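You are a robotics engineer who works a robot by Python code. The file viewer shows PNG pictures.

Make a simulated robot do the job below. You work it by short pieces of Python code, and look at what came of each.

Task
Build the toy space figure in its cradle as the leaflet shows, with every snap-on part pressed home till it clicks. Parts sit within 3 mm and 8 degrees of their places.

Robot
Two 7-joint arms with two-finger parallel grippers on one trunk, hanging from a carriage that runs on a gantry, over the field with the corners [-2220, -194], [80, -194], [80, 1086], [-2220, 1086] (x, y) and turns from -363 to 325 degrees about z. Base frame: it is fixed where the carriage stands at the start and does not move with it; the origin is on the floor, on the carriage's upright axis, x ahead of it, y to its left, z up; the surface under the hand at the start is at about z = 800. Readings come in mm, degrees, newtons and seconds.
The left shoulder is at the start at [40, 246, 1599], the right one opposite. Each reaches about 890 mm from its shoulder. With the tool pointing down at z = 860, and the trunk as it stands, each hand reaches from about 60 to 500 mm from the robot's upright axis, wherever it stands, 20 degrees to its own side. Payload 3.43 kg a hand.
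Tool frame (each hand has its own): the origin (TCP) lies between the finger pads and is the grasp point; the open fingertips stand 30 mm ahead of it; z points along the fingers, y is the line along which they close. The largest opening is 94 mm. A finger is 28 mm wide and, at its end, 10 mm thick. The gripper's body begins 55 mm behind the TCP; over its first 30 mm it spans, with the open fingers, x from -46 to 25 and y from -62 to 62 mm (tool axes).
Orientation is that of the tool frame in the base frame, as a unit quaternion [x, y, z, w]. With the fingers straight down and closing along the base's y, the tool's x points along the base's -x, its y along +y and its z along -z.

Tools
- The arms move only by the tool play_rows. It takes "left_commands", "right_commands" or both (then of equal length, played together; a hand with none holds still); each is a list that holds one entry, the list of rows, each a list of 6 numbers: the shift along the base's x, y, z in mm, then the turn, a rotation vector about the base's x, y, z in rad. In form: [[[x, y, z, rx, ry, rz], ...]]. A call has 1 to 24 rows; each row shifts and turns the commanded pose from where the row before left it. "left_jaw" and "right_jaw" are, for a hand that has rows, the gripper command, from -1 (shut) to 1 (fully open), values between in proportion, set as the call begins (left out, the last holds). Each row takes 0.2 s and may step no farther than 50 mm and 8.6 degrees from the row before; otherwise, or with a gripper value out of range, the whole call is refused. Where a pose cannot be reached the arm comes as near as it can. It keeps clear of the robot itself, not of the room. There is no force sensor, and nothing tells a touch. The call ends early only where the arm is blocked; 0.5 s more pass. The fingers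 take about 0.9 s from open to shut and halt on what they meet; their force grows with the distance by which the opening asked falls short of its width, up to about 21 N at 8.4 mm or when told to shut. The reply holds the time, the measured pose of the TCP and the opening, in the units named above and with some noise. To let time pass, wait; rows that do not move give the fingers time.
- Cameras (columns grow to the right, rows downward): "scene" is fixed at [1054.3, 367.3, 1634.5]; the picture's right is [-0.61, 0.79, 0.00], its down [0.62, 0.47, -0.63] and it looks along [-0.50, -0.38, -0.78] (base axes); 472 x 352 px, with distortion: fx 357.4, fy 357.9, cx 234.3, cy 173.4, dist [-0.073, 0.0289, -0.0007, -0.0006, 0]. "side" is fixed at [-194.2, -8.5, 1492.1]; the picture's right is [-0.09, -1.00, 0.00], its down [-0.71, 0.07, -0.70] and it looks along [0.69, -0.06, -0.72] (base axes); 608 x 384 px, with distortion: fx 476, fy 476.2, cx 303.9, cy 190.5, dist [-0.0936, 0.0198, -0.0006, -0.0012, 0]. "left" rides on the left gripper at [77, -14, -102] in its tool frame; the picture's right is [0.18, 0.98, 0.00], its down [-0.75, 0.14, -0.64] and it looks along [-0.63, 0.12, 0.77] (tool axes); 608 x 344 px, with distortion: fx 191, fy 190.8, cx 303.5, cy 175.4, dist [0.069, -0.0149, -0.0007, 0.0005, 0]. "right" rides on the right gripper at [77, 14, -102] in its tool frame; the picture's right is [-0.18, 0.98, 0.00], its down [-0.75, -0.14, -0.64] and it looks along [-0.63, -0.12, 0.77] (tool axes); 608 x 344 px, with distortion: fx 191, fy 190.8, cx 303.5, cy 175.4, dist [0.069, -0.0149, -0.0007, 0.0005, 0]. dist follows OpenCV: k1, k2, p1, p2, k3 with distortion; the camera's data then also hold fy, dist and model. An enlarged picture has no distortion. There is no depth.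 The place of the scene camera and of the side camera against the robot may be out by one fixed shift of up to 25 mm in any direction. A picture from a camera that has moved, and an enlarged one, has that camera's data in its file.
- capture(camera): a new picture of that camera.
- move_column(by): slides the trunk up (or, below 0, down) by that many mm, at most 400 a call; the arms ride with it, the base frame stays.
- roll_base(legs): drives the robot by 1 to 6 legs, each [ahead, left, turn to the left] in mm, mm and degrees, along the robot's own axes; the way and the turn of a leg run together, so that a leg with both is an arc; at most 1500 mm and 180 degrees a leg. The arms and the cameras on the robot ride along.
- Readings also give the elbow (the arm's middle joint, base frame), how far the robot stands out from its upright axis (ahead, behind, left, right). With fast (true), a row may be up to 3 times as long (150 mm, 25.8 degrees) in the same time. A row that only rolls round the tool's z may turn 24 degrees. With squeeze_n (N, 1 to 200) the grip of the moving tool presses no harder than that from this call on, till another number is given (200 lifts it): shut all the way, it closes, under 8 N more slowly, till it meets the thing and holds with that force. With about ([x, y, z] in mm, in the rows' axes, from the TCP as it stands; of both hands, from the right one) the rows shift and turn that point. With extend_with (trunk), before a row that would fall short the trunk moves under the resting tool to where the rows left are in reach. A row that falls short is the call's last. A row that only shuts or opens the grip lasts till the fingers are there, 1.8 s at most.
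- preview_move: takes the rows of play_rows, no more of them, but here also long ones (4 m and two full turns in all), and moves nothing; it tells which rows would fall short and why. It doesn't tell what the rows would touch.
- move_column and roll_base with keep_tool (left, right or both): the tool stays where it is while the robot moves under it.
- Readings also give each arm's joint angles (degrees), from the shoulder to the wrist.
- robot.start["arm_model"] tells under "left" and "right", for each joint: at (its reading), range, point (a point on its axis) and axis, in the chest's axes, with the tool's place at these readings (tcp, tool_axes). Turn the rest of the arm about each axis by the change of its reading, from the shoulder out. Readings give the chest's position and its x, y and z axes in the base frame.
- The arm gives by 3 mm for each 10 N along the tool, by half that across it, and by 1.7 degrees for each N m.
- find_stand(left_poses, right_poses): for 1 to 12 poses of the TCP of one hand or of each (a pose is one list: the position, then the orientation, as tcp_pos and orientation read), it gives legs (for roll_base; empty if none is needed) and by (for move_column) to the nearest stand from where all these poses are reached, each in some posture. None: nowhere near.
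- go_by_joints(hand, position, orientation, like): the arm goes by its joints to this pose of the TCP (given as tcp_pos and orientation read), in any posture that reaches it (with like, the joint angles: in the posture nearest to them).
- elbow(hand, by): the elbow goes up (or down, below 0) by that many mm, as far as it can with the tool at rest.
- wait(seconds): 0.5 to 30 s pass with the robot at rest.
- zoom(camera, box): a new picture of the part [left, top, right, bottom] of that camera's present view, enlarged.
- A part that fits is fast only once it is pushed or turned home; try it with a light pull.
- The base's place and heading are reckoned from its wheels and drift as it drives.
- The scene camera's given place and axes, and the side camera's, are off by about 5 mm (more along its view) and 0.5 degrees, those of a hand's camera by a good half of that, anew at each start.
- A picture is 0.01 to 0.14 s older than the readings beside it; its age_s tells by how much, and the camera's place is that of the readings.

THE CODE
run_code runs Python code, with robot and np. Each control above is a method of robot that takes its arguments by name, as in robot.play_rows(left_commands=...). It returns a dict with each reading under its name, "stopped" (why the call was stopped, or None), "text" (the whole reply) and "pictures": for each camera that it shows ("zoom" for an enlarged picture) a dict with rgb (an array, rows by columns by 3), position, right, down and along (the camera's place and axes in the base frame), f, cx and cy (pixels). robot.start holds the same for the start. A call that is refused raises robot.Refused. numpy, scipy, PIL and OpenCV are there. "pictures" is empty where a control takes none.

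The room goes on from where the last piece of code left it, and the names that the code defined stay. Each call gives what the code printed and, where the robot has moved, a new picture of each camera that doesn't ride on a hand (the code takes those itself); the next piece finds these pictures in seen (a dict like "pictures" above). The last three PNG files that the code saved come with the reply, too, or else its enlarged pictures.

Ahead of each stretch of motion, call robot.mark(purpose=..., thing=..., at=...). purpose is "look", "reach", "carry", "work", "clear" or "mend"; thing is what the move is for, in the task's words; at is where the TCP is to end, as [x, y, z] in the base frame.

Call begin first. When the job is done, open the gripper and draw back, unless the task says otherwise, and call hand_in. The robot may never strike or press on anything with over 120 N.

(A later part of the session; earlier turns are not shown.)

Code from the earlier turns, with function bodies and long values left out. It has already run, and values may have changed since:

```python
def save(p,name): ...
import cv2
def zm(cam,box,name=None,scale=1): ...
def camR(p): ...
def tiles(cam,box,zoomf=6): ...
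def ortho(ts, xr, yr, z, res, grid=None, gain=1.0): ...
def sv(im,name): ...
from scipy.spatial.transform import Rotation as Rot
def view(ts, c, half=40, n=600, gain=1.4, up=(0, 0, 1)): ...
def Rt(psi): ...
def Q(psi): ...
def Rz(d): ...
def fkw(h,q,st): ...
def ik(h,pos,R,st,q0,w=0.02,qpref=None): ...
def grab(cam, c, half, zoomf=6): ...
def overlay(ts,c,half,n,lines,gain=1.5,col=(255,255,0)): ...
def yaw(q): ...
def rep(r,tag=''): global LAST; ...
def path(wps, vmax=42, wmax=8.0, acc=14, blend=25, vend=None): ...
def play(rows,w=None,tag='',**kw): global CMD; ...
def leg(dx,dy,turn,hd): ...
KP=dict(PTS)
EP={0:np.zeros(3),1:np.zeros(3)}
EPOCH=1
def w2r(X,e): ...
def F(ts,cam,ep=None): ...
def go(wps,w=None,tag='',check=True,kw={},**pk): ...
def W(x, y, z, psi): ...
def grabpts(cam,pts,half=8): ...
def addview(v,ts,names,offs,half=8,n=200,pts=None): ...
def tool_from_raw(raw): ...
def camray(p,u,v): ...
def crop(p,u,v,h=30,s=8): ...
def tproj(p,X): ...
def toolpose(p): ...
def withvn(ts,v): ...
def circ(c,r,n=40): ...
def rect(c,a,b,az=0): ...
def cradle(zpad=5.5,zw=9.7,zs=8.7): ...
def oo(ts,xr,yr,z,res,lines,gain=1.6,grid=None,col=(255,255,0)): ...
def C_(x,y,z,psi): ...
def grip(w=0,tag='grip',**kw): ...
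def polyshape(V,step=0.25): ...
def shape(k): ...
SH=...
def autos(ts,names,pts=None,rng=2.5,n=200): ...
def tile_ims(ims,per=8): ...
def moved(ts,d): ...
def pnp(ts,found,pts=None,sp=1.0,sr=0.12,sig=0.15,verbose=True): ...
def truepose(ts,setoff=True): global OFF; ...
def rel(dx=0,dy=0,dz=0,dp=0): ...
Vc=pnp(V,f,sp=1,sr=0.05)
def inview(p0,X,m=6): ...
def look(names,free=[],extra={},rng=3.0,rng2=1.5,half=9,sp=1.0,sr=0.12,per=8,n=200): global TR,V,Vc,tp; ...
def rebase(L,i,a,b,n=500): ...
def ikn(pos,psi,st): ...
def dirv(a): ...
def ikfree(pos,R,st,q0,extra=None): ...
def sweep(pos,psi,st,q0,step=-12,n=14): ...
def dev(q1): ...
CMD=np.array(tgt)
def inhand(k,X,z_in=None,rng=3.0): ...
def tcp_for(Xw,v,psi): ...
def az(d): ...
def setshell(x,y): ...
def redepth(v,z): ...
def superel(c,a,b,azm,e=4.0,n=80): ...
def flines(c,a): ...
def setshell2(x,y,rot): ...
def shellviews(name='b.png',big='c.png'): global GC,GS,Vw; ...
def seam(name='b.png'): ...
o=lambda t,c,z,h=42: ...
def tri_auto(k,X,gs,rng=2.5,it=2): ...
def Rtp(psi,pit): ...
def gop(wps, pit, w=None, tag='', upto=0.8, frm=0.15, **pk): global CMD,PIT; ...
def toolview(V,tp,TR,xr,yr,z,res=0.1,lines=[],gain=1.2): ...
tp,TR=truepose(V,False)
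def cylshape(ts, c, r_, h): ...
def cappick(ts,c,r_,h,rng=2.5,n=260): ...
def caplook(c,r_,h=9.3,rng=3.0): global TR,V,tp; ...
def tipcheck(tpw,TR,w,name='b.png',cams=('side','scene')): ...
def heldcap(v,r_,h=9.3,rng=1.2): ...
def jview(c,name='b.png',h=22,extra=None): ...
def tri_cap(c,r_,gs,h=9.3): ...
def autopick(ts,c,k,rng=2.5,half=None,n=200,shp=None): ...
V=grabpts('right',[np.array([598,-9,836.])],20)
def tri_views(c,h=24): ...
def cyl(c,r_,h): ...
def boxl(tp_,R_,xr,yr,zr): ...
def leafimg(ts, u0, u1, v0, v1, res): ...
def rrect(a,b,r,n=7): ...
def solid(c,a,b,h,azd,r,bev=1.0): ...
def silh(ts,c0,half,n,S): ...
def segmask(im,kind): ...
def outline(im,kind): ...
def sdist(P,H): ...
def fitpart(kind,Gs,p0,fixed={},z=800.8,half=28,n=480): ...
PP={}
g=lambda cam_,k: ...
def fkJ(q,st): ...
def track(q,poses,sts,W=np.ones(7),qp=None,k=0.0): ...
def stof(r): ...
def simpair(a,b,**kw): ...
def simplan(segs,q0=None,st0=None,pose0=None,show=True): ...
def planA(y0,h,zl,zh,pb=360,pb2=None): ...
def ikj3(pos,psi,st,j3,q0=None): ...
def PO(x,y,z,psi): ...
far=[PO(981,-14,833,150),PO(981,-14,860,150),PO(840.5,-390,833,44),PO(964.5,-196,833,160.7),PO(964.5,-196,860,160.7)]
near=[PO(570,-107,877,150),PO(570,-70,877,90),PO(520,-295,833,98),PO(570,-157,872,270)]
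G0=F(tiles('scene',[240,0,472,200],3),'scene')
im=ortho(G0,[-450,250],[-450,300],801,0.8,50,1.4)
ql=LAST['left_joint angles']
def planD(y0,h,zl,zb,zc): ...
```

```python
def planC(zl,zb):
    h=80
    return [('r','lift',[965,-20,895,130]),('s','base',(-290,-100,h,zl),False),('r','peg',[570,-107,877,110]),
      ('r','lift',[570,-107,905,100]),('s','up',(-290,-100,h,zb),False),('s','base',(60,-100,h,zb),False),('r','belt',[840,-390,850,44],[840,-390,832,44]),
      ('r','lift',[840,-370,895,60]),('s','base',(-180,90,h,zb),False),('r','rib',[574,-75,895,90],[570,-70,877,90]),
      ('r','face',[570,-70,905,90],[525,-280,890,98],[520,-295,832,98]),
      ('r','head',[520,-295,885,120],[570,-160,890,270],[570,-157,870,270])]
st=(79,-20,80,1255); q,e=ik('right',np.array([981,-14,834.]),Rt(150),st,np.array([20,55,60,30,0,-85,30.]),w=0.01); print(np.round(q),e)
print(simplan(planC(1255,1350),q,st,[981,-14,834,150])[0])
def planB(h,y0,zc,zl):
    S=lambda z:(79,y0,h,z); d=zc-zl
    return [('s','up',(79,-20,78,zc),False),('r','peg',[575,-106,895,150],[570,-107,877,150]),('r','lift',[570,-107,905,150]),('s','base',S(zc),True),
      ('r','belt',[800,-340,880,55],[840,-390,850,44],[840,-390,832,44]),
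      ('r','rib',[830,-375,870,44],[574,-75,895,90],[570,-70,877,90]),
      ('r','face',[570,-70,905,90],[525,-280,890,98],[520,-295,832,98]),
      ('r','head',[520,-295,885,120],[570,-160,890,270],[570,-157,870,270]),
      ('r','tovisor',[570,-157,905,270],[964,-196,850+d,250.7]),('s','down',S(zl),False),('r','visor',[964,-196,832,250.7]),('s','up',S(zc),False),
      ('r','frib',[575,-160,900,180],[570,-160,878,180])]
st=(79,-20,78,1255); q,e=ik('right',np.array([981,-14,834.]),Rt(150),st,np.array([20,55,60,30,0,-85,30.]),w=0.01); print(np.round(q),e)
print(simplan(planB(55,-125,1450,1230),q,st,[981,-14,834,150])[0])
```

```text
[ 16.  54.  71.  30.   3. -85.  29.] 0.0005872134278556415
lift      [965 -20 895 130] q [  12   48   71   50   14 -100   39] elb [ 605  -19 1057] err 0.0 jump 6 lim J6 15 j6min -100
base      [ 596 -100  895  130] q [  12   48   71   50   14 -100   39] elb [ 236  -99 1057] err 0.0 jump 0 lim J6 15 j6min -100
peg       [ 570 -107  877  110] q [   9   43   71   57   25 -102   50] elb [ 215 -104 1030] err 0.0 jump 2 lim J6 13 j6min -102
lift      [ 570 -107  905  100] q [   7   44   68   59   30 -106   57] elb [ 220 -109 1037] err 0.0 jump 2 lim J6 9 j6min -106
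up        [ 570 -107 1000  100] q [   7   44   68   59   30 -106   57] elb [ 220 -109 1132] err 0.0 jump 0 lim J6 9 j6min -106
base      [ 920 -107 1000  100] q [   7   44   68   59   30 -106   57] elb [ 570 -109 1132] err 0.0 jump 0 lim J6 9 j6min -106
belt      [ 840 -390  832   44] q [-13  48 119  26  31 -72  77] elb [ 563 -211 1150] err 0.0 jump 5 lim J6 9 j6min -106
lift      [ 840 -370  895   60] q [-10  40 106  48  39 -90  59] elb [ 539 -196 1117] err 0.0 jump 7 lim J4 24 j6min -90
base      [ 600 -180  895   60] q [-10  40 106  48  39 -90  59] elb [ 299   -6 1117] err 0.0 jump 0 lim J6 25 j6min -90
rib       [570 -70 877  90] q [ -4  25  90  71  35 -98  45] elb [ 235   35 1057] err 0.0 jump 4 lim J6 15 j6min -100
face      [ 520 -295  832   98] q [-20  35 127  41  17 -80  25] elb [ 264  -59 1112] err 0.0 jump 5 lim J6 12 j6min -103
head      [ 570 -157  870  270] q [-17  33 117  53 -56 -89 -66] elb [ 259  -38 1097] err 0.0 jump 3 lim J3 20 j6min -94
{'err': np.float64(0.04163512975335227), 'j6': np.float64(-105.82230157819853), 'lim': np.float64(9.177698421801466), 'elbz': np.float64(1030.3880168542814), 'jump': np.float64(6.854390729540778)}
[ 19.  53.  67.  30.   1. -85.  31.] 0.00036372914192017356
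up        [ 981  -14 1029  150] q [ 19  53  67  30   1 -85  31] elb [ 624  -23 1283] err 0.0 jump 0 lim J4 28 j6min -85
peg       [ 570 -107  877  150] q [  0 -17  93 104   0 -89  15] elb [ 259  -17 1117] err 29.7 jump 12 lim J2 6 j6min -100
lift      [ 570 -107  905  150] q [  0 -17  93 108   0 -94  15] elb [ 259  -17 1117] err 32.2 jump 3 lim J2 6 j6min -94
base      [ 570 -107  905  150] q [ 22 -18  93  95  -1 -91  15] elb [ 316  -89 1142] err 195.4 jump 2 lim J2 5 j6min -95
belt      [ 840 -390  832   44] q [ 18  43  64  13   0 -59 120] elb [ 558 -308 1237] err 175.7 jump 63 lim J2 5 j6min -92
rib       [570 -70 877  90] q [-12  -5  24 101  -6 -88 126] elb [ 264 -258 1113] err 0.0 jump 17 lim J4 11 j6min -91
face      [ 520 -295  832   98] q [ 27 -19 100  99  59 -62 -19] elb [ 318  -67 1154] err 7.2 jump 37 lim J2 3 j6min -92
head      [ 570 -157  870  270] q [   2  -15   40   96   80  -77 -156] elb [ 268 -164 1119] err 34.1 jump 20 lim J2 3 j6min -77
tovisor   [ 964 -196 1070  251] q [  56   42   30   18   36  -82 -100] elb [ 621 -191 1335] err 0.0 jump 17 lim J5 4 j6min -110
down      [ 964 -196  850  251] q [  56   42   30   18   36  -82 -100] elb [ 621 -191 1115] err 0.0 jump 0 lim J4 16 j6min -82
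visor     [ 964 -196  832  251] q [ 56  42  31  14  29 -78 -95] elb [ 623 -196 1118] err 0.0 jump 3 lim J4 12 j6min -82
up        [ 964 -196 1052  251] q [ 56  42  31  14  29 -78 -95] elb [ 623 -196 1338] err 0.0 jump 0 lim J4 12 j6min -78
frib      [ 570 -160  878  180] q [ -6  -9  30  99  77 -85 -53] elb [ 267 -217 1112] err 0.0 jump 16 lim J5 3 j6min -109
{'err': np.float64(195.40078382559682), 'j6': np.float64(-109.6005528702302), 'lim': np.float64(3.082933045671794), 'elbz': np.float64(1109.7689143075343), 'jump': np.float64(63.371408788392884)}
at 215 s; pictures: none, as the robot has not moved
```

```python
stA=(79,-12,76,1500)
qB,e=ik('right',np.array([981,-14,1097.]),Rt(120),stA,np.array([20,55,60,30,0,-85,60.]),w=0.01); print(np.round(qB),e)
q0=track(LAST['right_joint angles'],[[500,-119,z,230] for z in (880,900,920,935)],[stof(LAST)]*4)[-1][0]; print(np.round(q0))
for u in np.linspace(0,1,9):
    p,Rw,_,P=fkJ(q0+(qB-q0)*u,stA); print(round(u,2),np.round(p),'tilt %.0f'%np.degrees(np.arccos(-Rw[2,2])),'cam',np.round(p+Rw@[90,14,-102]),'elb',np.round(P[3]))
```

```text
[ 21.  51.  64.  34.   1. -88.  61.] 0.0007512892610553803
[-14.  75. -41. 112. -40. -32.  96.]
0.0 [519.  76. 935.] tilt 0 cam [ 490.  -10. 1037.] elb [ 639. -114. 1390.]
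0.12 [654. 211. 980.] tilt 22 cam [ 585.  110. 1042.] elb [ 638. -103. 1379.]
0.25 [ 790.  286. 1072.] tilt 41 cam [ 688.  197. 1092.] elb [ 636.  -91. 1370.]
0.38 [ 913.  289. 1173.] tilt 53 cam [ 788.  235. 1162.] elb [ 635.  -80. 1362.]
0.5 [1007.  230. 1249.] tilt 58 cam [ 872.  225. 1227.] elb [ 633.  -69. 1355.]
0.62 [1062.  137. 1276.] tilt 53 cam [ 933.  181. 1266.] elb [ 631.  -58. 1349.]
0.75 [1073.   46. 1248.] tilt 41 cam [ 965.  127. 1269.] elb [ 629.  -47. 1342.]
0.88 [1043.  -11. 1179.] tilt 23 cam [ 968.   85. 1242.] elb [ 625.  -36. 1335.]
1.0 [ 981.  -14. 1097.] tilt 0 cam [ 948.   71. 1199.] elb [ 621.  -24. 1328.]
at 215 s; pictures: none, as the robot has not moved
```

```python
def swivel(q,st,ztarget):
    q=np.array(q,float); p0,R0,_,P=fkJ(q,st)
    for i in range(400):
        p,Rw,J,P=fkJ(q,st)
        if P[3][2]<=ztarget: break
        n=np.linalg.svd(J)[2][-1]; dz=fkJ(q+n*0.5,st)[3][3][2]-P[3][2]
        if abs(dz)<0.02: break
        q=q-np.sign(dz)*n*1.5
        for _ in range(2):
            p,Rw,J,P=fkJ(q,st); q=q+np.degrees(np.linalg.pinv(J)@np.r_[p0-p,cv2.Rodrigues(R0@Rw.T)[0].ravel()*300])
    return q
st0=stof(LAST)
q0=track(LAST['right_joint angles'],[[500,-119,z,230] for z in (880,895,905)],[st0]*3)[-1][0]
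for zt in (2000,1280,1230,1190):
    q1=swivel(q0,st0,zt); print('elbow z',zt,np.round(q1),np.round(fkJ(q1,st0)[3][3]))
    simplan([('s','base',stA,False),('r','badge',[981,-14,1097,120]),('s','col',(79,-12,76,1255),False),('r','down',[981,-14,834,120])],q1,st0,[500,-119,905,230])
```

```text
elbow z 2000 [-13.  70. -42. 107. -38. -33.  91.] [ 496. -340. 1365.]
base      [519  76 905 261] q [-13  70 -42 107 -38 -33  91] elb [ 629 -116 1365] err 0.0 jump 0 lim J4 37 j6min -33
badge     [ 981  -14 1097  120] q [ 140  104 -143   45  -73   -5  169] elb [ 646 -134 1435] err 62.5 jump 29 lim J7 3 j6min -33
col       [981 -14 852 120] q [ 140  104 -143   45  -73   -5  169] elb [ 646 -134 1190] err 62.5 jump 0 lim J7 3 j6min -5
down      [981 -14 834 120] q [ 140  106 -143   46  -71   -6  169] elb [ 642 -141 1181] err 68.8 jump 1 lim J7 3 j6min -6
elbow z 1280 [-35.  43.   3. 105. -57. -46.  69.] [ 363. -361. 1280.]
base      [519  76 905 261] q [-35  43   3 105 -57 -46  69] elb [ 524 -202 1280] err 0.0 jump 0 lim J5 27 j6min -46
badge     [ 981  -14 1097  120] q [ 26  67  51   7 -38 -72  98] elb [ 655  -45 1407] err 0.0 jump 31 lim J5 3 j6min -72
col       [981 -14 852 120] q [ 26  67  51   7 -38 -72  98] elb [ 655  -45 1162] err 0.0 jump 0 lim J4 5 j6min -72
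down      [981 -14 834 120] q [ 26  65  53   8 -30 -72  90] elb [ 652  -41 1152] err 0.0 jump 4 lim J4 5 j6min -72
elbow z 1230 [-34.  24.  19. 103. -65. -57.  53.] [ 282. -320. 1228.]
base      [519  76 905 261] q [-34  24  19 103 -65 -57  53] elb [ 434 -208 1228] err 0.0 jump 0 lim J5 19 j6min -57
badge     [ 981  -14 1097  120] q [ 26  67  51   7 -38 -72  98] elb [ 655  -45 1407] err 0.0 jump 31 lim J5 3 j6min -72
col       [981 -14 852 120] q [ 26  67  51   7 -38 -72  98] elb [ 655  -45 1162] err 0.0 jump 0 lim J4 5 j6min -72
down      [981 -14 834 120] q [ 26  65  53   8 -30 -72  90] elb [ 652  -41 1152] err 0.0 jump 4 lim J4 5 j6min -72
elbow z 1190 [-28.   4.  35. 103. -67. -70.  30.] [ 215. -239. 1190.]
base      [519  76 905 261] q [-28   4  35 103 -67 -70  30] elb [ 335 -173 1190] err 0.0 jump 0 lim J5 17 j6min -70
badge     [ 981  -14 1097  120] q [ 19  53  66  32 -15 -88  75] elb [ 624  -34 1333] err 0.0 jump 13 lim J5 5 j6min -102
col       [981 -14 852 120] q [ 19  53  66  32 -15 -88  75] elb [ 624  -34 1088] err 0.0 jump 0 lim J6 27 j6min -88
down      [981 -14 834 120] q [ 20  54  64  27 -14 -84  74] elb [ 628  -34 1095] err 0.0 jump 3 lim J4 25 j6min -88
at 215 s; pictures: none, as the robot has not moved
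```

```python
robot.mark(purpose='clear',thing='black cap',at=[500,-118.6,905])
play([[0,-0.1,-1.5,0,0,0],[0,0,-1.4,0,0,0]],tag='down')
grip(26,'open')
go([rel(dz=37)],w=34,tag='lift',acc=12)
robot.mark(purpose='reach',thing='red badge',at=[981,-14,834])
r=robot.elbow(hand='right',by=-190); rep(r,'elbow'); print(r['text'][:200])
c=np.array([570,-115,845.])
GS,GC=grab('side',c,75),grab('scene',c,75)
sv(np.hstack([view(g,c,70,760,1.5) for g in (GS,GC)]),'a.png')
```

```text
down t 215.6 stop None tcp [499.1, -119.1, 868.4] psi -130.20 tilt [ 0.05 -0.1 ] w 14.2 | cmd [ 499.11 -119.62  868.41  229.8 ] 
    q [-12.2, 65.3, -44.0, 99.9, -35.6, -32.4, 86.1] elb [481.8, -331.2, 1337.0] chest [76.9, 29.8, 1499.8] hd 45.3 L [357.5, 399.4, 967.5]
open t 216.3 stop None tcp [499.1, -119.1, 868.4] psi -130.20 tilt [ 0.05 -0.1 ] w 25.3 | cmd [ 499.11 -119.62  868.41  229.8 ] 
    q [-12.2, 65.3, -44.0, 99.9, -35.6, -32.4, 86.1] elb [481.8, -331.2, 1337.0] chest [76.9, 29.8, 1499.8] hd 45.3 L [357.5, 399.4, 967.4]
lift t 217.4 stop None tcp [499.3, -118.8, 905.6] psi -130.20 tilt [ 0.05 -0.1 ] w 33.7 | cmd [ 499.11 -119.62  905.41  229.8 ] 
    q [-13.7, 70.7, -42.1, 107.2, -38.2, -32.8, 91.7] elb [497.0, -340.8, 1365.4] chest [76.9, 29.8, 1499.8] hd 45.3 L [357.5, 399.4, 967.4]
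elbow t 220.1 stop None tcp [499.2, -119.3, 905.3] psi -130.20 tilt [ 0.05 -0.1 ] w 33.7 | cmd [ 499.11 -119.62  905.41  229.8 ] 
    q [-28.1, 4.0, 34.9, 103.4, -66.4, -69.6, 30.1] elb [212.6, -240.8, 1192.2] chest [77.5, 28.5, 1500.1] hd 45.3 L [357.8, 399.1, 967.3]
t: 220.1
left_tcp_pos: [357.8, 399.1, 967.3]
left_orientation: [-0.385, 0.923, 0.0, 0.0]
left_width: 94.1
left_joint angles: [10.1, -4.4, -23.5, 81.5, 0.3, -92.6, 23.6]
left_elbow: [21.5, 267.3, 1173.
at 220 s; pictures: scene, side, a.png
```

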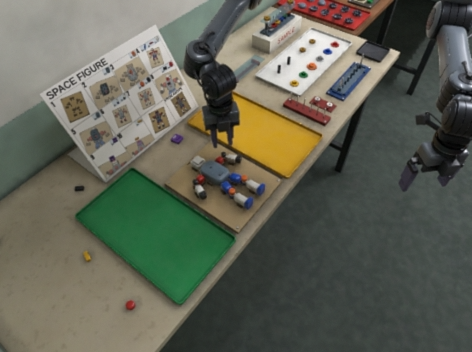

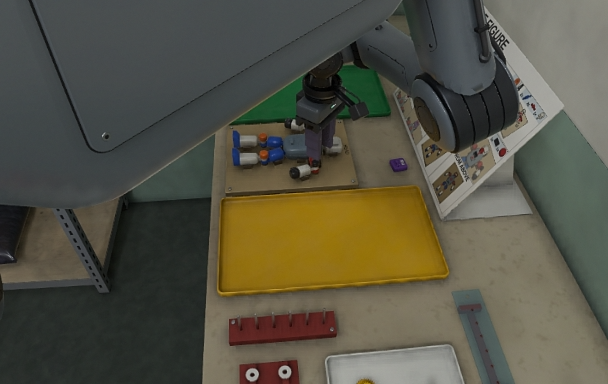

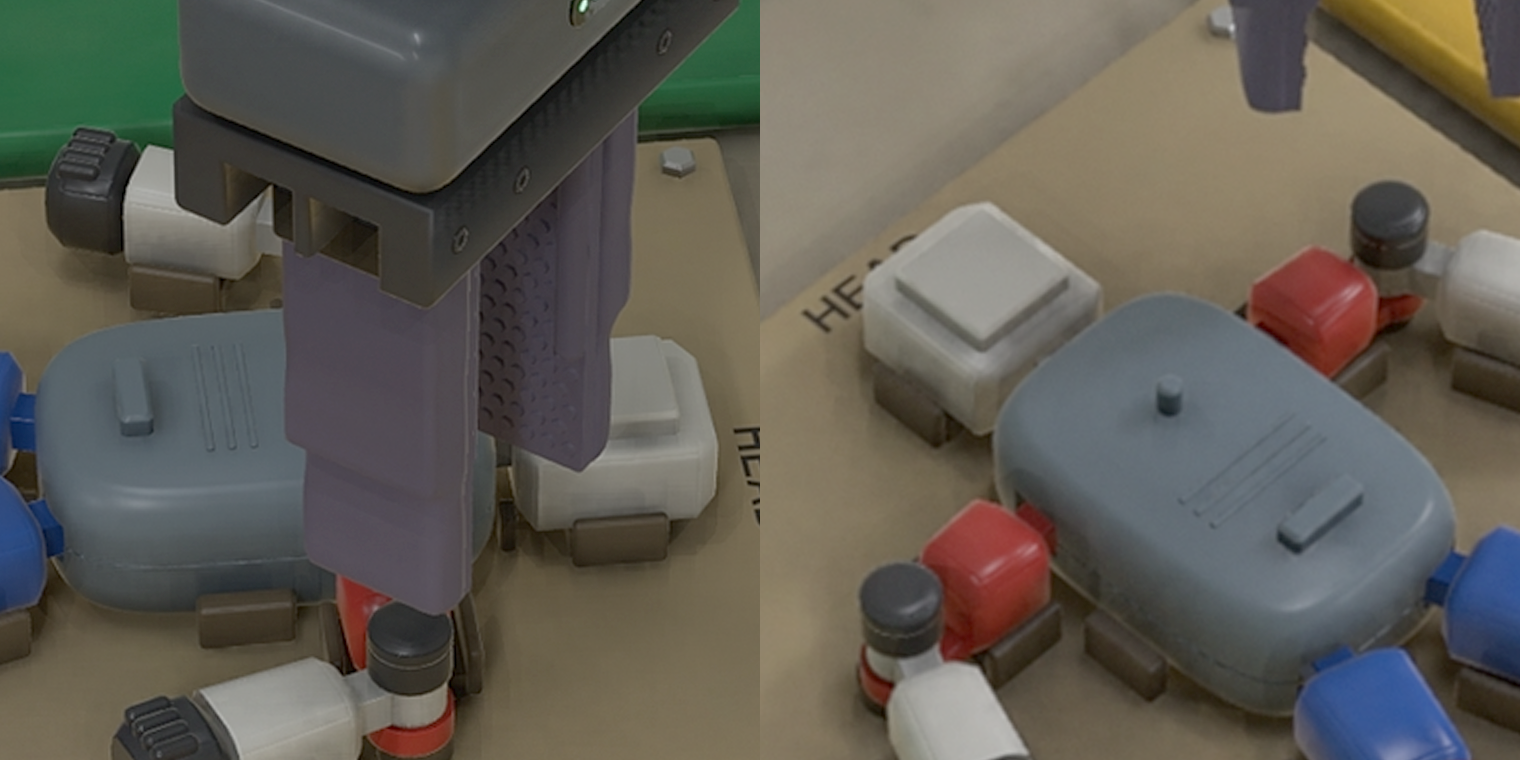

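```python
f1,f2=look(['screw3','screw1','screw2'],sp=1.0,sr=0.08)
def handtiles(pts,half):
    return moved(grabpts('right',pts,half),np.r_[Vc[0]['position']-V[0]['position'],Rot.from_matrix(camR(Vc[0]).T@camR(V[0])).as_rotvec()])
peg=np.array([570.2,-107.4,850]); rib=np.array([570.2,-69.8,848.6]); boss=np.array([570,-157.4,841.5])
GH=handtiles([peg,rib,boss],22)
SH['ribx']=('r',17.8,5.2,0); SH['bossx']=('r',22.6,22.6,0)
ims=[]
for nm,k,X0,gs in (('peg','fpeg',peg,(GC,GH)),('rib','ribx',rib,(GC,GS,GH)),('boss','bossx',boss,(GC,GH))):
    X,e=tri_auto(k,X0,gs,1.8); print(nm,X.round(2),e); ims+=[autopick(g,X,k,1.0,n=260)[2] for g in gs]
sv(tile_ims(ims,4),'b.png')
```

```text
true tcp [ 500.03 -121.61  905.95] psi 230.01 tilt [-0.   -0.05] OFF [-0.92  1.99 -0.55 -0.21]
pnp shift [ 0.23  1.99 -1.25] turn [-0.01 -0.03 -0.02] res {'screw3': 0.08, 'screw1': 0.06, 'screw2': 0.07}
true tcp [ 500.33 -119.66  904.72] psi 229.99 tilt [ 0.02 -0.06] OFF [-1.22  0.04  0.68 -0.19]
peg [ 570.5  -105.98  850.32] [0.98, 0.98]
rib [569.87 -69.17 847.09] [0.17, 0.23, 0.32]
boss [ 570.05 -157.03  840.93] [0.63, 0.63]
at 220 s; pictures: a.png, b.png
```

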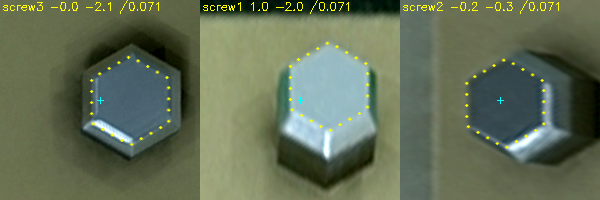

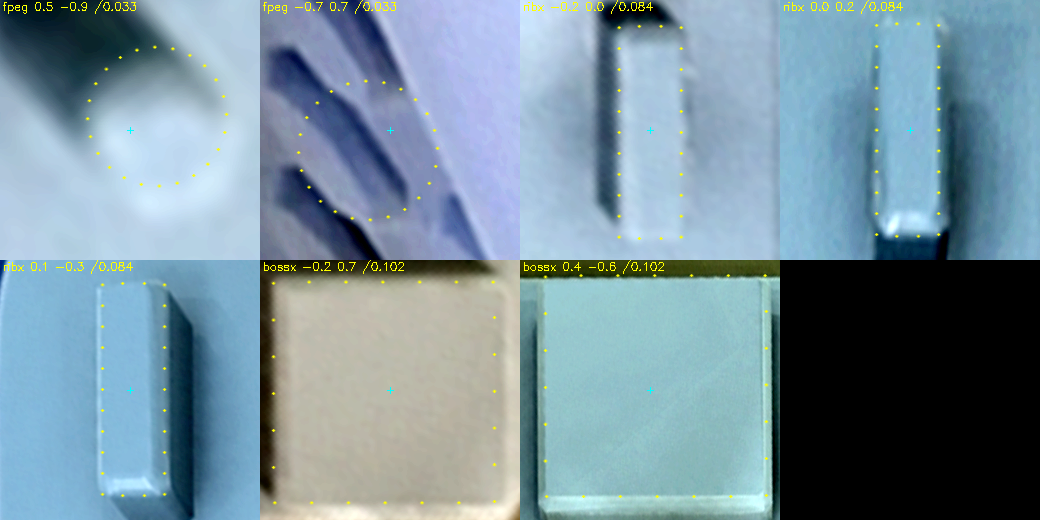

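```python
print(EP, EPOCH)
def sync(r):
    global CMD
    ps=yaw(r['right_orientation']); ps+=360*round((CMD[3]-ps)/360); CMD=np.array([*r['right_tcp_pos'],ps],float)
def base_to(x,y,h,tag='base'):
    global CMD
    x0,y0,h0=LAST['robot x, y, heading']
    r=robot.roll_base(legs=[leg(x-x0,y-y0,h-h0,h0)])
    x1,y1,h1=r['robot x, y, heading']
    p=Rz(h1-h0)@(CMD[:3]-[x0,y0,0])+[x1,y1,0]; CMD=np.r_[p,CMD[3]+h1-h0]
    rep(r,tag); print('   robot',r['robot x, y, heading'])
    if r['stopped']: print(r['text']); raise RuntimeError('stopped')
    return r
def column(by,tag='column'):
    global CMD
    r=robot.move_column(by=float(by)); CMD[2]+=by; rep(r,tag)
    if r['stopped']: print(r['text']); raise RuntimeError('stopped')
    return r
print(LAST['robot x, y, heading'])
r=base_to(78.5,-12,76)
```

```text
{0: array([0., 0., 0.]), 1: array([-0.24090466, -1.87901347,  0.05583297])} 1
[76.8, 30.5, 45.3]
base t 222.2 stop None tcp [517.2, 77.1, 905.3] psi -99.24 tilt [ 0.16 -0.01] w 33.7 | cmd [523.97  74.63 905.41 260.5 ] 
    q [-28.2, 4.0, 34.7, 103.4, -66.2, -69.6, 30.1] elb [336.4, -177.0, 1192.5] chest [79.5, -11.2, 1500.2] hd 76.0 L [129.9, 449.0, 967.6]
   robot [84.2, -11.9, 76.0]
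at 222 s; pictures: scene, side
```

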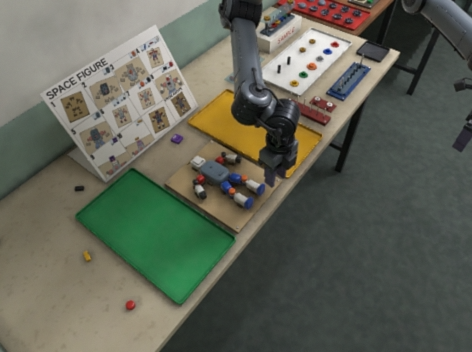

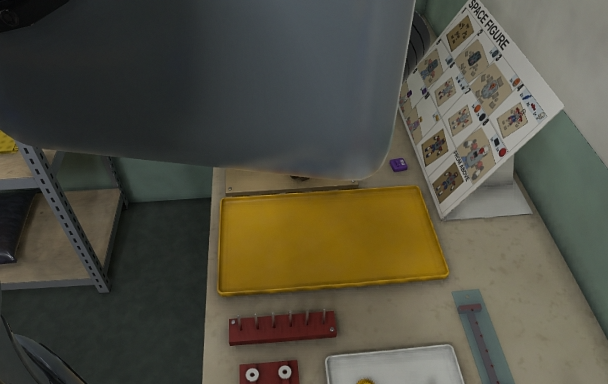

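```python
def base_to(x,y,h,tag='base'):
    global CMD
    x0,y0,_=LAST['chest position']; h0=LAST['robot x, y, heading'][2]
    r=robot.roll_base(legs=[leg(x-x0,y-y0,h-h0,h0)])
    x1,y1,_=r['chest position']; h1=r['robot x, y, heading'][2]
    p=Rz(h1-h0)@(CMD[:3]-[x0,y0,0])+[x1,y1,0]; CMD=np.r_[p,CMD[3]+h1-h0]
    rep(r,tag)
    if r['stopped']: print(r['text']); raise RuntimeError('stopped')
    return r
CMD=np.array([517.4,77.0,905.4,260.5])
OFF=np.array([-0.5,-0.5,0.3,-0.1])
bd=np.array([PP['badge']['x'],PP['badge']['y'],800.8])
wps=[C_(bd[0],bd[1],855+245,120)]
rows=path(wps); print(len(rows)); print(robot.preview_move(right_commands=[rows])['text'])
```

```text
21
every row is in reach
at 222 s; pictures: scene, side
```

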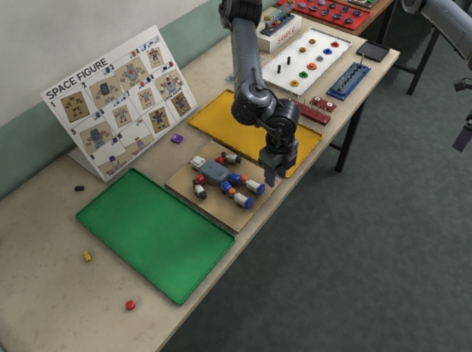

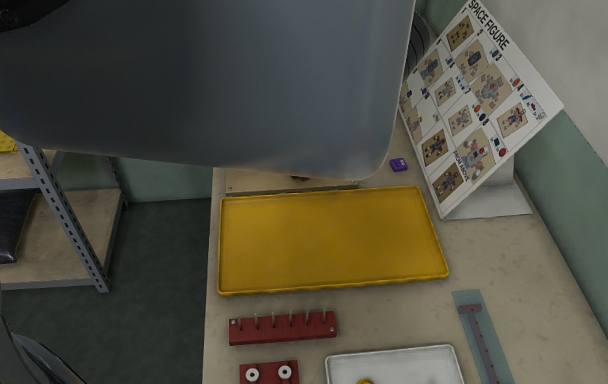

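```python
print(robot.preview_move(right_commands=[rows+[[0,0,-24,0,0,0]]])['text'])
go(wps,tag='over badge')
print(robot.preview_move(right_commands=[[[0,0,-24,0,0,0]]])['text'])
print(LAST['left_elbow'],LAST['left_tcp_pos'])
```

```text
every row is in reach
over badge t 226.8 stop None tcp [981.7, -15.7, 1100.3] psi 120.00 tilt [0.16 0.04] w 33.7 | cmd [ 980.66  -14.89 1100.3   119.9 ] 
    q [19.0, 51.8, 66.1, 34.9, -6.7, -89.0, 67.4] elb [618.1, -27.4, 1324.5] chest [79.4, -11.2, 1500.4] hd 76.0 L [129.5, 449.1, 967.6]
every row is in reach
[-90.9, 162.9, 1171.9] [129.5, 449.1, 967.6]
at 227 s; pictures: scene, side
```

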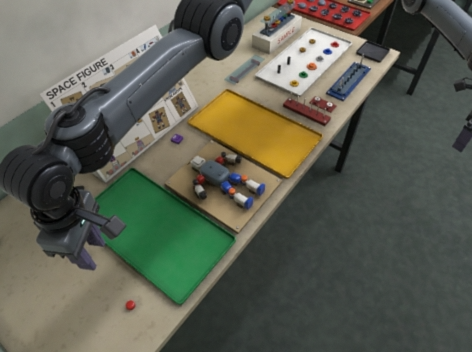

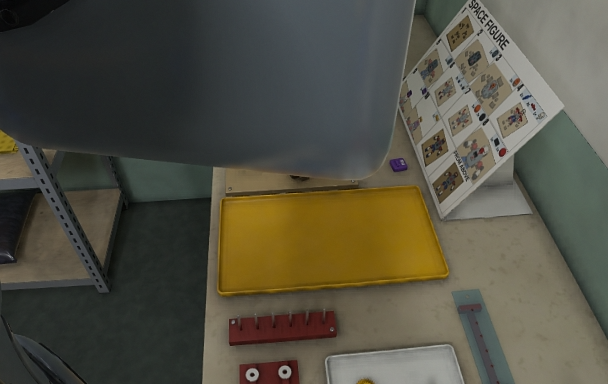

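```python
column(-245)
def partlook(kind,p0,free=('x','y','az'),half=30,zt=None):
    # pose of a part lying on the table, in the hand's frame
    global V,tp,TR
    c=np.array([p0['x'],p0['y'],805.]); V=grabpts('right',[c],half); tp,TR=truepose(V,False)
    zt=np.mean([tp[2],LAST['right_tcp_pos'][2],CMD[2]-0.3]); V=moved(V,np.array([0,0,zt-tp[2],0,0,0])); tp[2]=zt
    return V
V=partlook('badge',PP['badge'])
X,s,im=cappick(V,bd,10.2,9.5,4.0,400); v=(X-tp)@TR; print('seen at',(X-bd).round(2),'in hand',v.round(2))
sv(np.hstack([im,view(V,bd+[0,0,5],28,400,1.6)]),'a.png')
```

```text
column t 230.4 stop None tcp [982.2, -15.7, 856.3] psi 120.15 tilt [ 0.26 -0.02] w 33.7 | cmd [980.66 -14.89 855.3  119.9 ] 
    q [18.6, 52.2, 66.5, 34.4, -10.4, -88.7, 70.6] elb [621.8, -32.0, 1083.6] chest [79.0, -11.9, 1254.5] hd 76.0 L [128.6, 448.6, 724.4]
true tcp [980.61 -16.97 855.63] psi 120.12 tilt [ 0.3  -0.15] OFF [ 0.05  2.09 -0.33 -0.22]
seen at [-0.96 -0.94  0.  ] in hand [ 1.9   0.3  54.84]
at 230 s; pictures: scene, side, a.png
```

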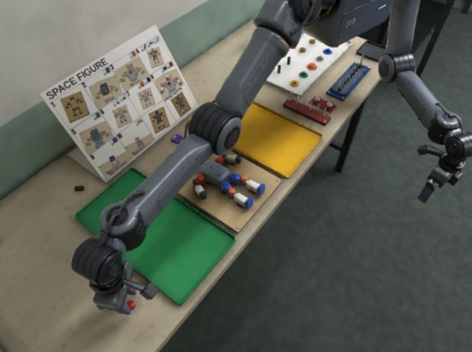

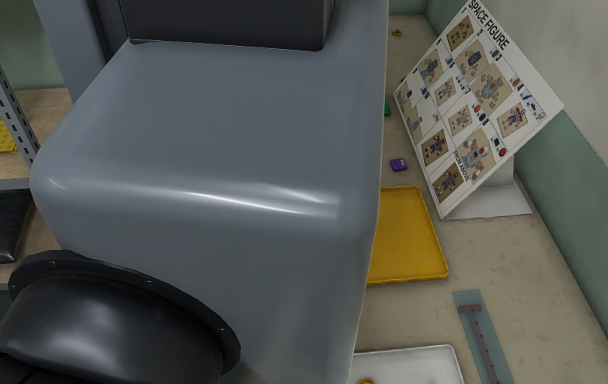

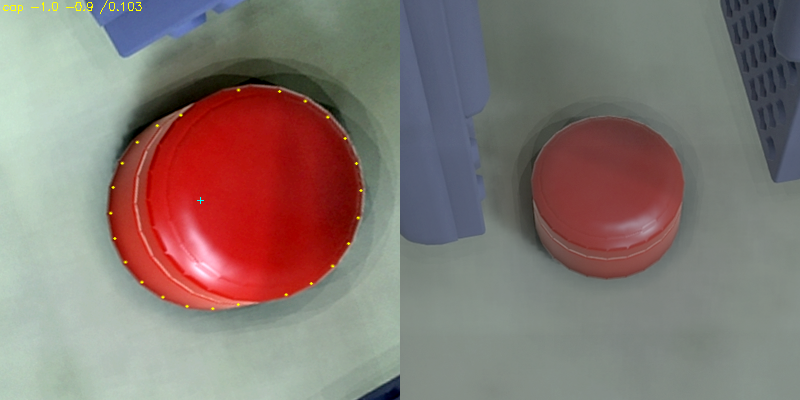

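```python
d=TR@np.array([v[0],v[1],0])
go([[CMD[0]+0.6*d[0],CMD[1]+0.6*d[1],833.2,CMD[3]]],tag='down',acc=8)
grip(0,'grip')
V=partlook('badge',PP['badge'])
X,s,im=cappick(V,X,10.3,9.5,3.0,400); vb=(X-tp)@TR; print('seen at',(X-bd).round(2),'in hand',vb.round(2))
sv(np.hstack([im,view(V,bd+[0,0,5],28,400,1.6),view(grab('scene',bd+[0,0,8],26),bd+[0,0,8],24,400,1.6)]),'a.png')
```

```text
down t 231.3 stop None tcp [980.4, -14.2, 832.3] psi 120.15 tilt [ 0.26 -0.02] w 33.7 | cmd [980.25 -13.81 833.2  119.9 ] 
    q [19.2, 53.0, 65.3, 29.3, -9.4, -84.4, 69.9] elb [625.3, -31.0, 1086.3] chest [79.0, -11.9, 1254.4] hd 76.0 L [128.6, 448.7, 724.2]
grip t 232.1 stop None tcp [980.4, -14.2, 832.6] psi 120.15 tilt [ 0.2  -0.11] w 19.7 | cmd [980.25 -13.81 833.2  119.9 ] 
    q [19.1, 52.9, 65.3, 29.4, -9.4, -84.4, 69.9] elb [625.3, -31.0, 1086.3] chest [78.9, -11.9, 1254.4] hd 76.0 L [128.5, 448.6, 724.1]
true tcp [979.87 -15.16 833.39] psi 120.25 tilt [ 0.17 -0.01] OFF [ 0.38  1.35 -0.19 -0.35]
seen at [-1.3  -0.28  0.  ] in hand [ 0.49  0.16 32.16]
at 232 s; pictures: scene, side, a.png
```

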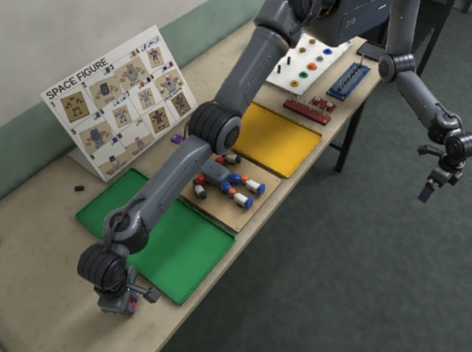

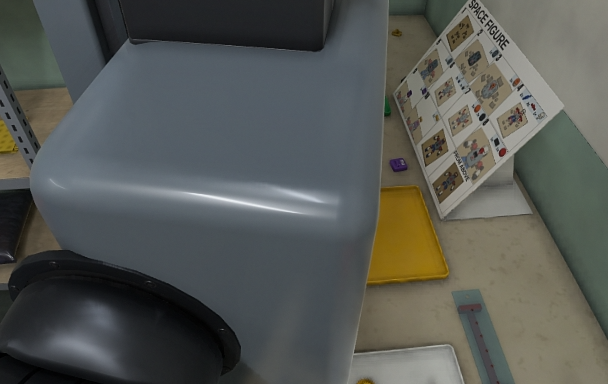

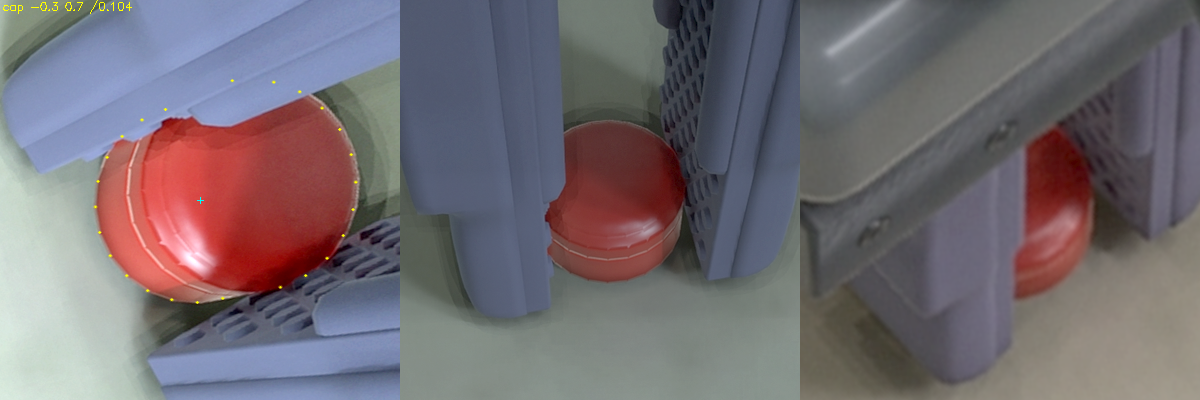

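```python
robot.mark(purpose='carry',thing='red badge',at=[570,-107,877])
column(90)
base_to(-283,-98,76)
f1,f2=look(['screw0','screw1','screw2','screw3'],rng=6.0,half=14,sp=4.0,sr=0.3)
```

```text
column t 233.8 stop None tcp [980.9, -14.0, 922.9] psi 120.16 tilt [ 0.04 -0.16] w 19.7 | cmd [980.25 -13.81 923.2  119.9 ] 
    q [19.6, 53.5, 64.8, 28.4, -9.4, -84.1, 70.1] elb [624.6, -28.8, 1179.7] chest [78.9, -12.9, 1344.4] hd 76.0 L [129.3, 448.0, 812.5]
base t 236.6 stop None tcp [623.5, -103.5, 922.4] psi 120.00 tilt [-0.06 -0.1 ] w 19.7 | cmd [ 622.94 -103.26  923.2   119.7 ] 
    q [19.6, 53.5, 64.8, 28.3, -9.4, -84.1, 70.1] elb [269.5, -118.7, 1180.8] chest [-278.4, -99.2, 1344.9] hd 75.8 L [-227.9, 362.3, 812.9]
true tcp [ 621.61 -105.06  923.11] psi 120.04 tilt [ 0.02 -0.15] OFF [ 1.33  1.8   0.09 -0.34]
pnp shift [3.08 1.68 4.35] turn [-0.03 -0.61 -0.75] res {'screw1': 0.05, 'screw3': 0.05}
true tcp [ 624.76 -103.74  927.75] psi 119.29 tilt [ 0.62 -0.18] OFF [-1.83  0.48 -4.55  0.41]
at 237 s; pictures: scene, side, a.png
```

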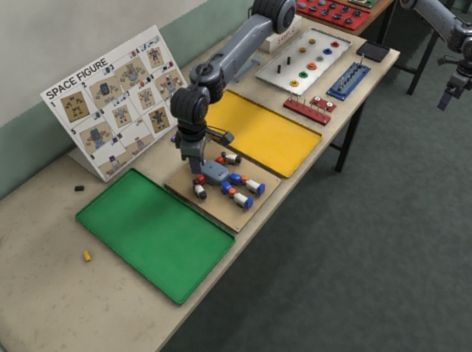

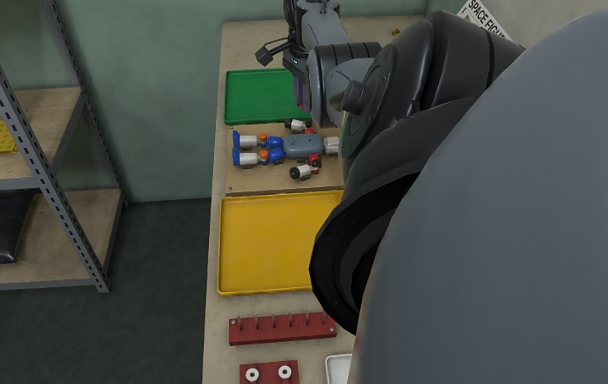

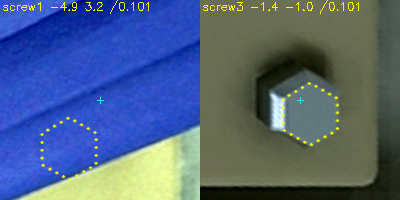

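```python
c=np.array([570,-110,846.])
GS,GC=grab('side',c,62),grab('scene',c,62)
ims=[]
SH['cpeg']=('c',2.35)
for nm,k,X0 in (('cpeg0','cpeg',[570.2,-107.2,849.5]),('ribx0','ribx',[569.9,-69.2,847.2])):
    X,e=tri_auto(k,X0,(GS,GC),1.5); print(nm,X.round(2),e); KP[nm]=X; ims+=[autopick(g,X,k,0.5,n=260)[2] for g in (GS,GC)]
sv(tile_ims(ims,4),'b.png')
p0=robot.capture(camera='right')['pictures']['right']; save(p0,'c.png')
f1,f2=look(['screw3','cpeg0','ribx0'],rng=3.0,half=14,sp=3.0,sr=0.15)
```

```text
cpeg0 [ 570.16 -107.67  849.17] [0.03, 0.03]
ribx0 [570.03 -69.1  847.02] [0.05, 0.05]
true tcp [ 621.61 -105.06  923.11] psi 120.04 tilt [ 0.02 -0.15] OFF [ 1.33  1.8   0.09 -0.34]
pnp shift [ 2.28  1.03 -0.04] turn [-0.02  0.1  -0.12] res {'screw3': 0.07, 'cpeg0': 0.17, 'ribx0': 0.12}
true tcp [ 623.55 -104.12  923.06] psi 119.92 tilt [-0.08 -0.17] OFF [-0.62  0.87  0.14 -0.22]
at 237 s; pictures: b.png, c.png, a.png
```

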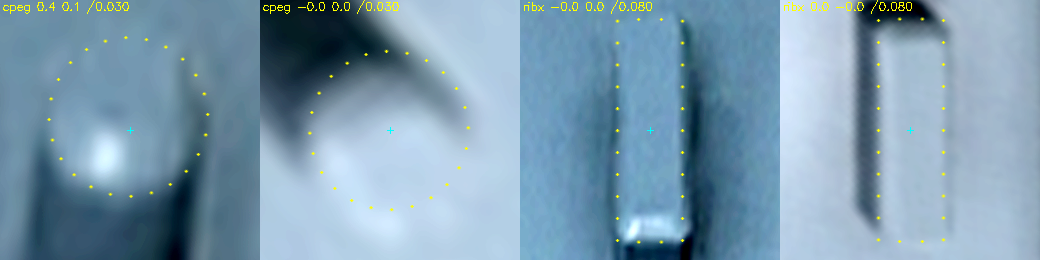

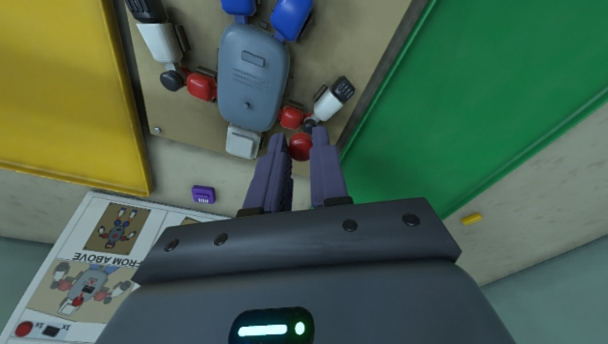

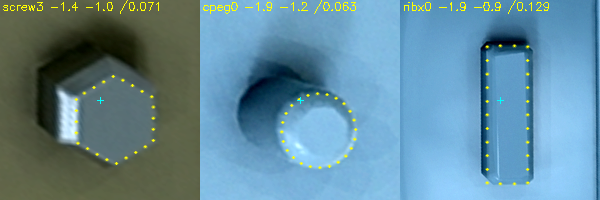

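```python
def newepoch():
    global EPOCH
    t0,_=toolpose(V[0]); d=tp-t0; e=EP[EPOCH].copy(); e[:2]+=d[:2]; EPOCH=max(EP)+1; EP[EPOCH]=e; print('epoch',EPOCH,e.round(2))
newepoch()
OFF=CMD-np.array([*tp,119.92])
peg=np.array([570.1,-107.6,850.]); psi=120
T=tcp_for([peg[0],peg[1],853],vb,psi); print(T)
go([C_(T[0]+6,T[1],T[2]+11,psi),C_(*T,psi)],tag='hover peg',blend=10,vend=9)
f1,f2=look(['screw3','screw1','ribx0'],sp=1.0,sr=0.08,half=12)
X,im,ts=heldcap(vb,10.3,9.5)
c=np.array([peg[0],peg[1],852.])
L=cyl(X,10.3,5.5)+[circ(peg-[0,0,5.4],2.4)]
G=[grab('side',c,26),grab('scene',c,26),handtiles([c],26)]
sv(np.hstack([overlay(g,c,24,520,L,1.6) for g in G]),'b.png')
```

```text
epoch 2 [ 1.71 -0.94  0.06]
[ 570.20137277 -108.10190947  885.16199205]
hover peg t 238.0 stop None tcp [569.6, -107.5, 885.9] psi 120.00 tilt [-0.06 -0.1 ] w 19.7 | cmd [ 569.58 -107.23  885.3   119.78] 
    q [11.0, 38.2, 72.6, 51.1, -11.3, -90.6, 70.9] elb [211.0, -117.6, 1100.2] chest [-278.6, -99.2, 1344.9] hd 75.8 L [-227.9, 362.3, 813.0]
true tcp [ 571.56 -107.84  885.21] psi 119.99 tilt [ 0.06 -0.07] OFF [-1.98  0.61  0.09 -0.21]
pnp shift [-1.1  -0.23  1.04] turn [0.09 0.4  0.31] res {'screw3': 0.3, 'screw1': 1.95, 'ribx0': 1.2}
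true tcp [ 570.15 -107.78  885.96] psi 120.30 tilt [-0.34  0.03] OFF [-0.57  0.55 -0.66 -0.52]
cap world [ 569.76 -107.34  853.8 ] in hand [ 0.47  0.04 32.16]
at 238 s; pictures: scene, side, a.png, b.png
```

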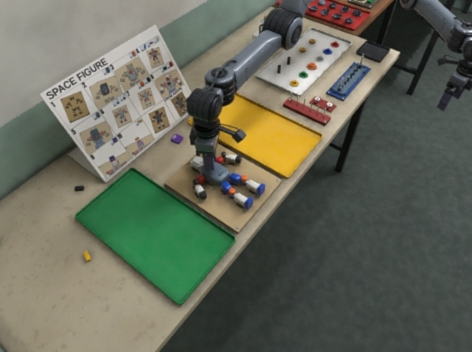

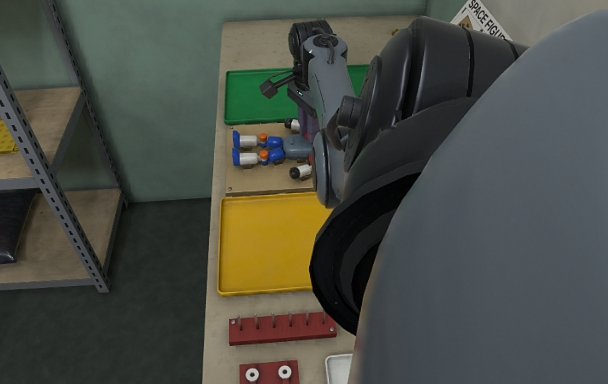

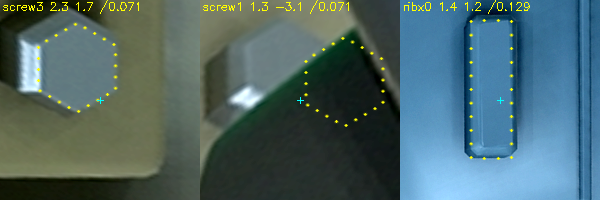

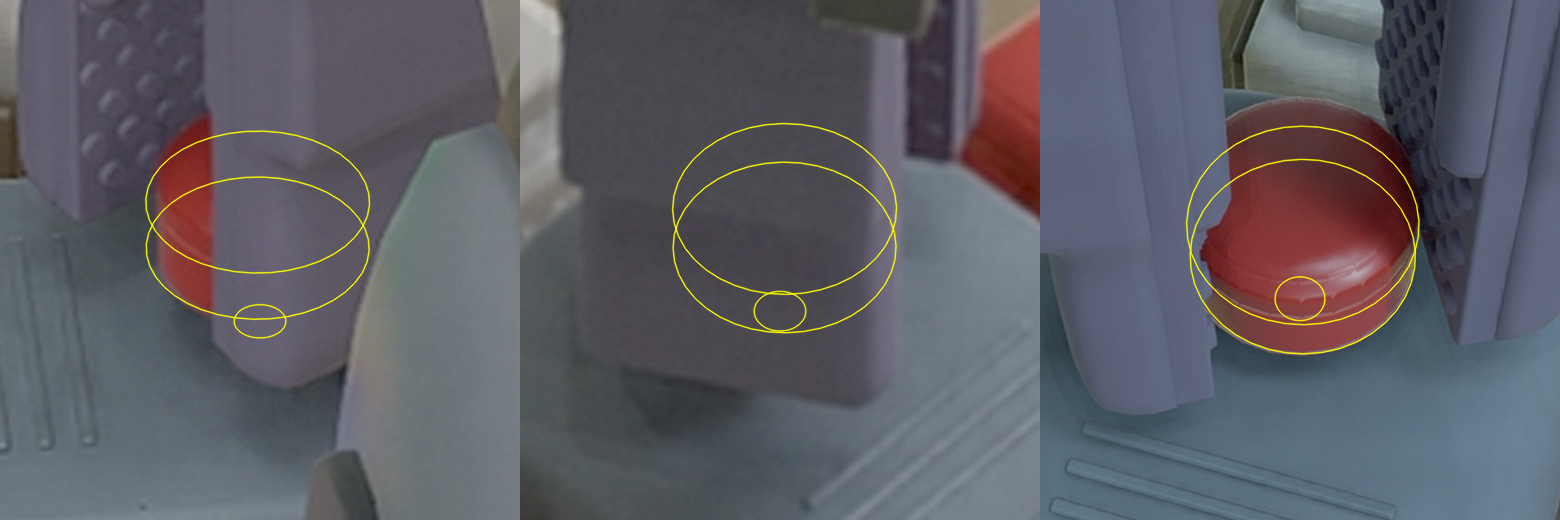

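```python
f1,f2=look(['screw3','ribx0'],sp=1.0,sr=0.08,half=12)
X,im,ts=heldcap(vb,10.3,9.5)
L=cyl(X,10.3,5.5)+[circ(peg-[0,0,5.4],2.4)]
G=[grab('side',c,26),grab('scene',c,26),handtiles([c],26)]
sv(np.hstack([overlay(g,c,24,520,L,1.6) for g in G]),'b.png')
```

```text
true tcp [ 571.56 -107.84  885.21] psi 119.99 tilt [ 0.06 -0.07] OFF [-1.98  0.61  0.09 -0.21]
pnp shift [-1.52 -0.82  1.  ] turn [-0.01  0.03 -0.08] res {'screw3': 0.08, 'ribx0': 0.07}
true tcp [ 569.89 -108.71  886.22] psi 119.91 tilt [ 0.03 -0.07] OFF [-0.3   1.47 -0.92 -0.13]
cap world [ 569.69 -108.33  854.05] in hand [4.800e-01 2.000e-02 3.216e+01]
at 238 s; pictures: a.png, b.png
```

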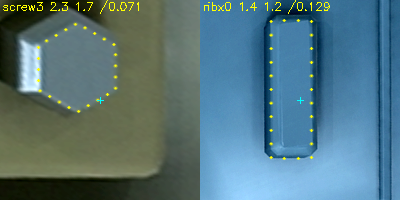

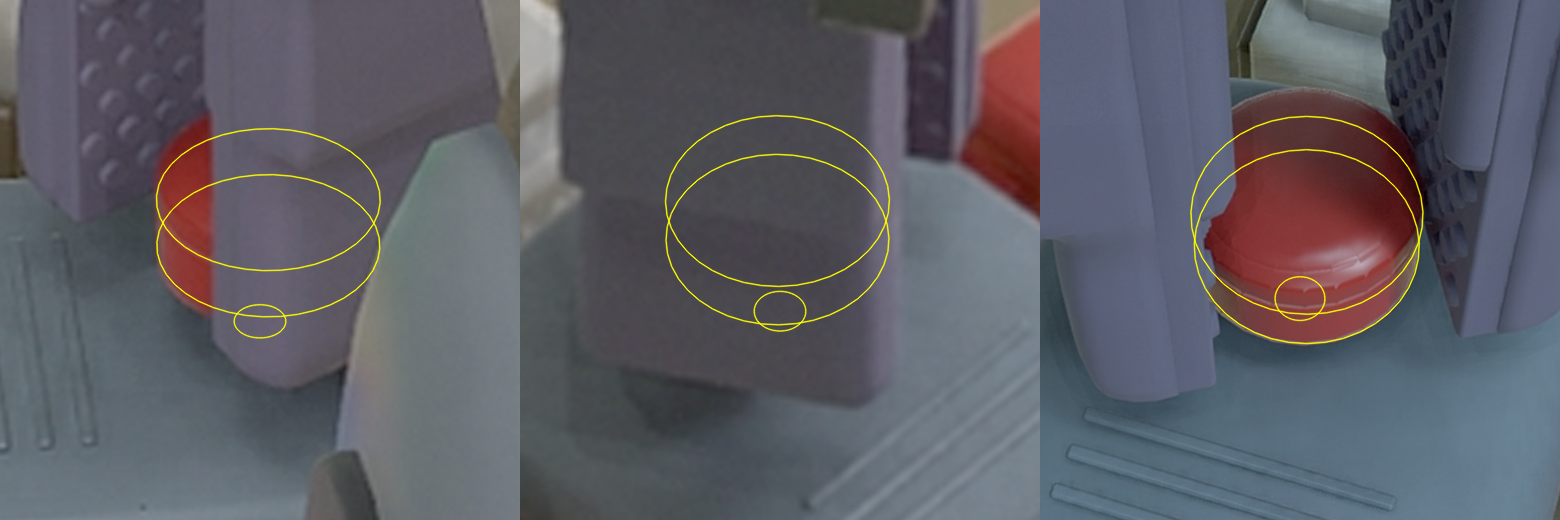

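```python
play([[0.3,0.55,-1.7,0,0,0],[0,0,-1.6,0,0,0]],tag='corr')
f1,f2=look(['screw3','ribx0'],sp=1.0,sr=0.08,half=12)
X,im,ts=heldcap(vb,10.3,9.5)
err=X[:2]-peg[:2]; print('err',err.round(2))
if np.linalg.norm(err)<0.75:
    dz=844.8-X[2]
    play([[-0.4*err[0],-0.4*err[1],dz/3,0,0,0],[0,0,dz/3,0,0,0],[0,0,dz/3,0,0,0]],tag='seat')
    f1,f2=look(['screw3','ribx0'],sp=1.0,sr=0.08,half=12)
    X,im,ts=heldcap(vb,10.3,9.5)
L=cyl(X,10.3,5.5)+[circ(peg-[0,0,5.4],2.4)]
G=[grab('side',c,26),grab('scene',c,26),handtiles([c],26)]
sv(np.hstack([overlay(g,c,24,520,L,1.6) for g in G]),'b.png')
```

```text
corr t 238.8 stop None tcp [570.0, -107.0, 882.0] psi 120.00 tilt [-0.06 -0.1 ] w 19.7 | cmd [ 569.88 -106.68  882.    119.78] 
    q [11.1, 38.4, 72.3, 50.2, -11.1, -89.9, 70.9] elb [208.7, -121.6, 1103.9] chest [-278.7, -99.2, 1344.9] hd 75.8 L [-228.0, 362.3, 813.0]
true tcp [ 573.07 -108.25  881.69] psi 120.07 tilt [ 0.01 -0.14] OFF [-3.18  1.56  0.31 -0.29]
pnp shift [-2.13  0.49  0.93] turn [ 0.02  0.03 -0.13] res {'screw3': 0.12, 'ribx0': 0.1}
true tcp [ 570.7  -107.78  882.58] psi 119.93 tilt [-0.03 -0.13] OFF [-0.82  1.1  -0.58 -0.15]
cap world [ 570.57 -107.21  850.42] in hand [ 0.62  0.22 32.16]
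err [0.47 0.39]
seat t 239.5 stop None tcp [569.9, -106.3, 877.3] psi 120.00 tilt [-0.06 -0.1 ] w 19.7 | cmd [ 569.7  -106.84  876.38  119.78] 
    q [11.1, 38.4, 72.0, 49.3, -10.9, -89.1, 70.9] elb [208.7, -121.6, 1103.9] chest [-278.6, -99.2, 1345.0] hd 75.8 L [-228.0, 362.2, 813.0]
true tcp [ 571.48 -106.92  877.45] psi 120.06 tilt [-0.04 -0.13] OFF [-1.78  0.08 -1.07 -0.28]
pnp shift [-0.94 -0.25  0.43] turn [ 0.03  0.01 -0.15] res {'screw3': 0.14, 'ribx0': 0.14}
true tcp [ 570.31 -107.19  877.84] psi 119.91 tilt [-0.05 -0.1 ] OFF [-0.62  0.35 -1.45 -0.13]
cap world [ 570.2  -106.62  845.67] in hand [ 0.58  0.24 32.16]
at 240 s; pictures: scene, side, a.png, b.png
```

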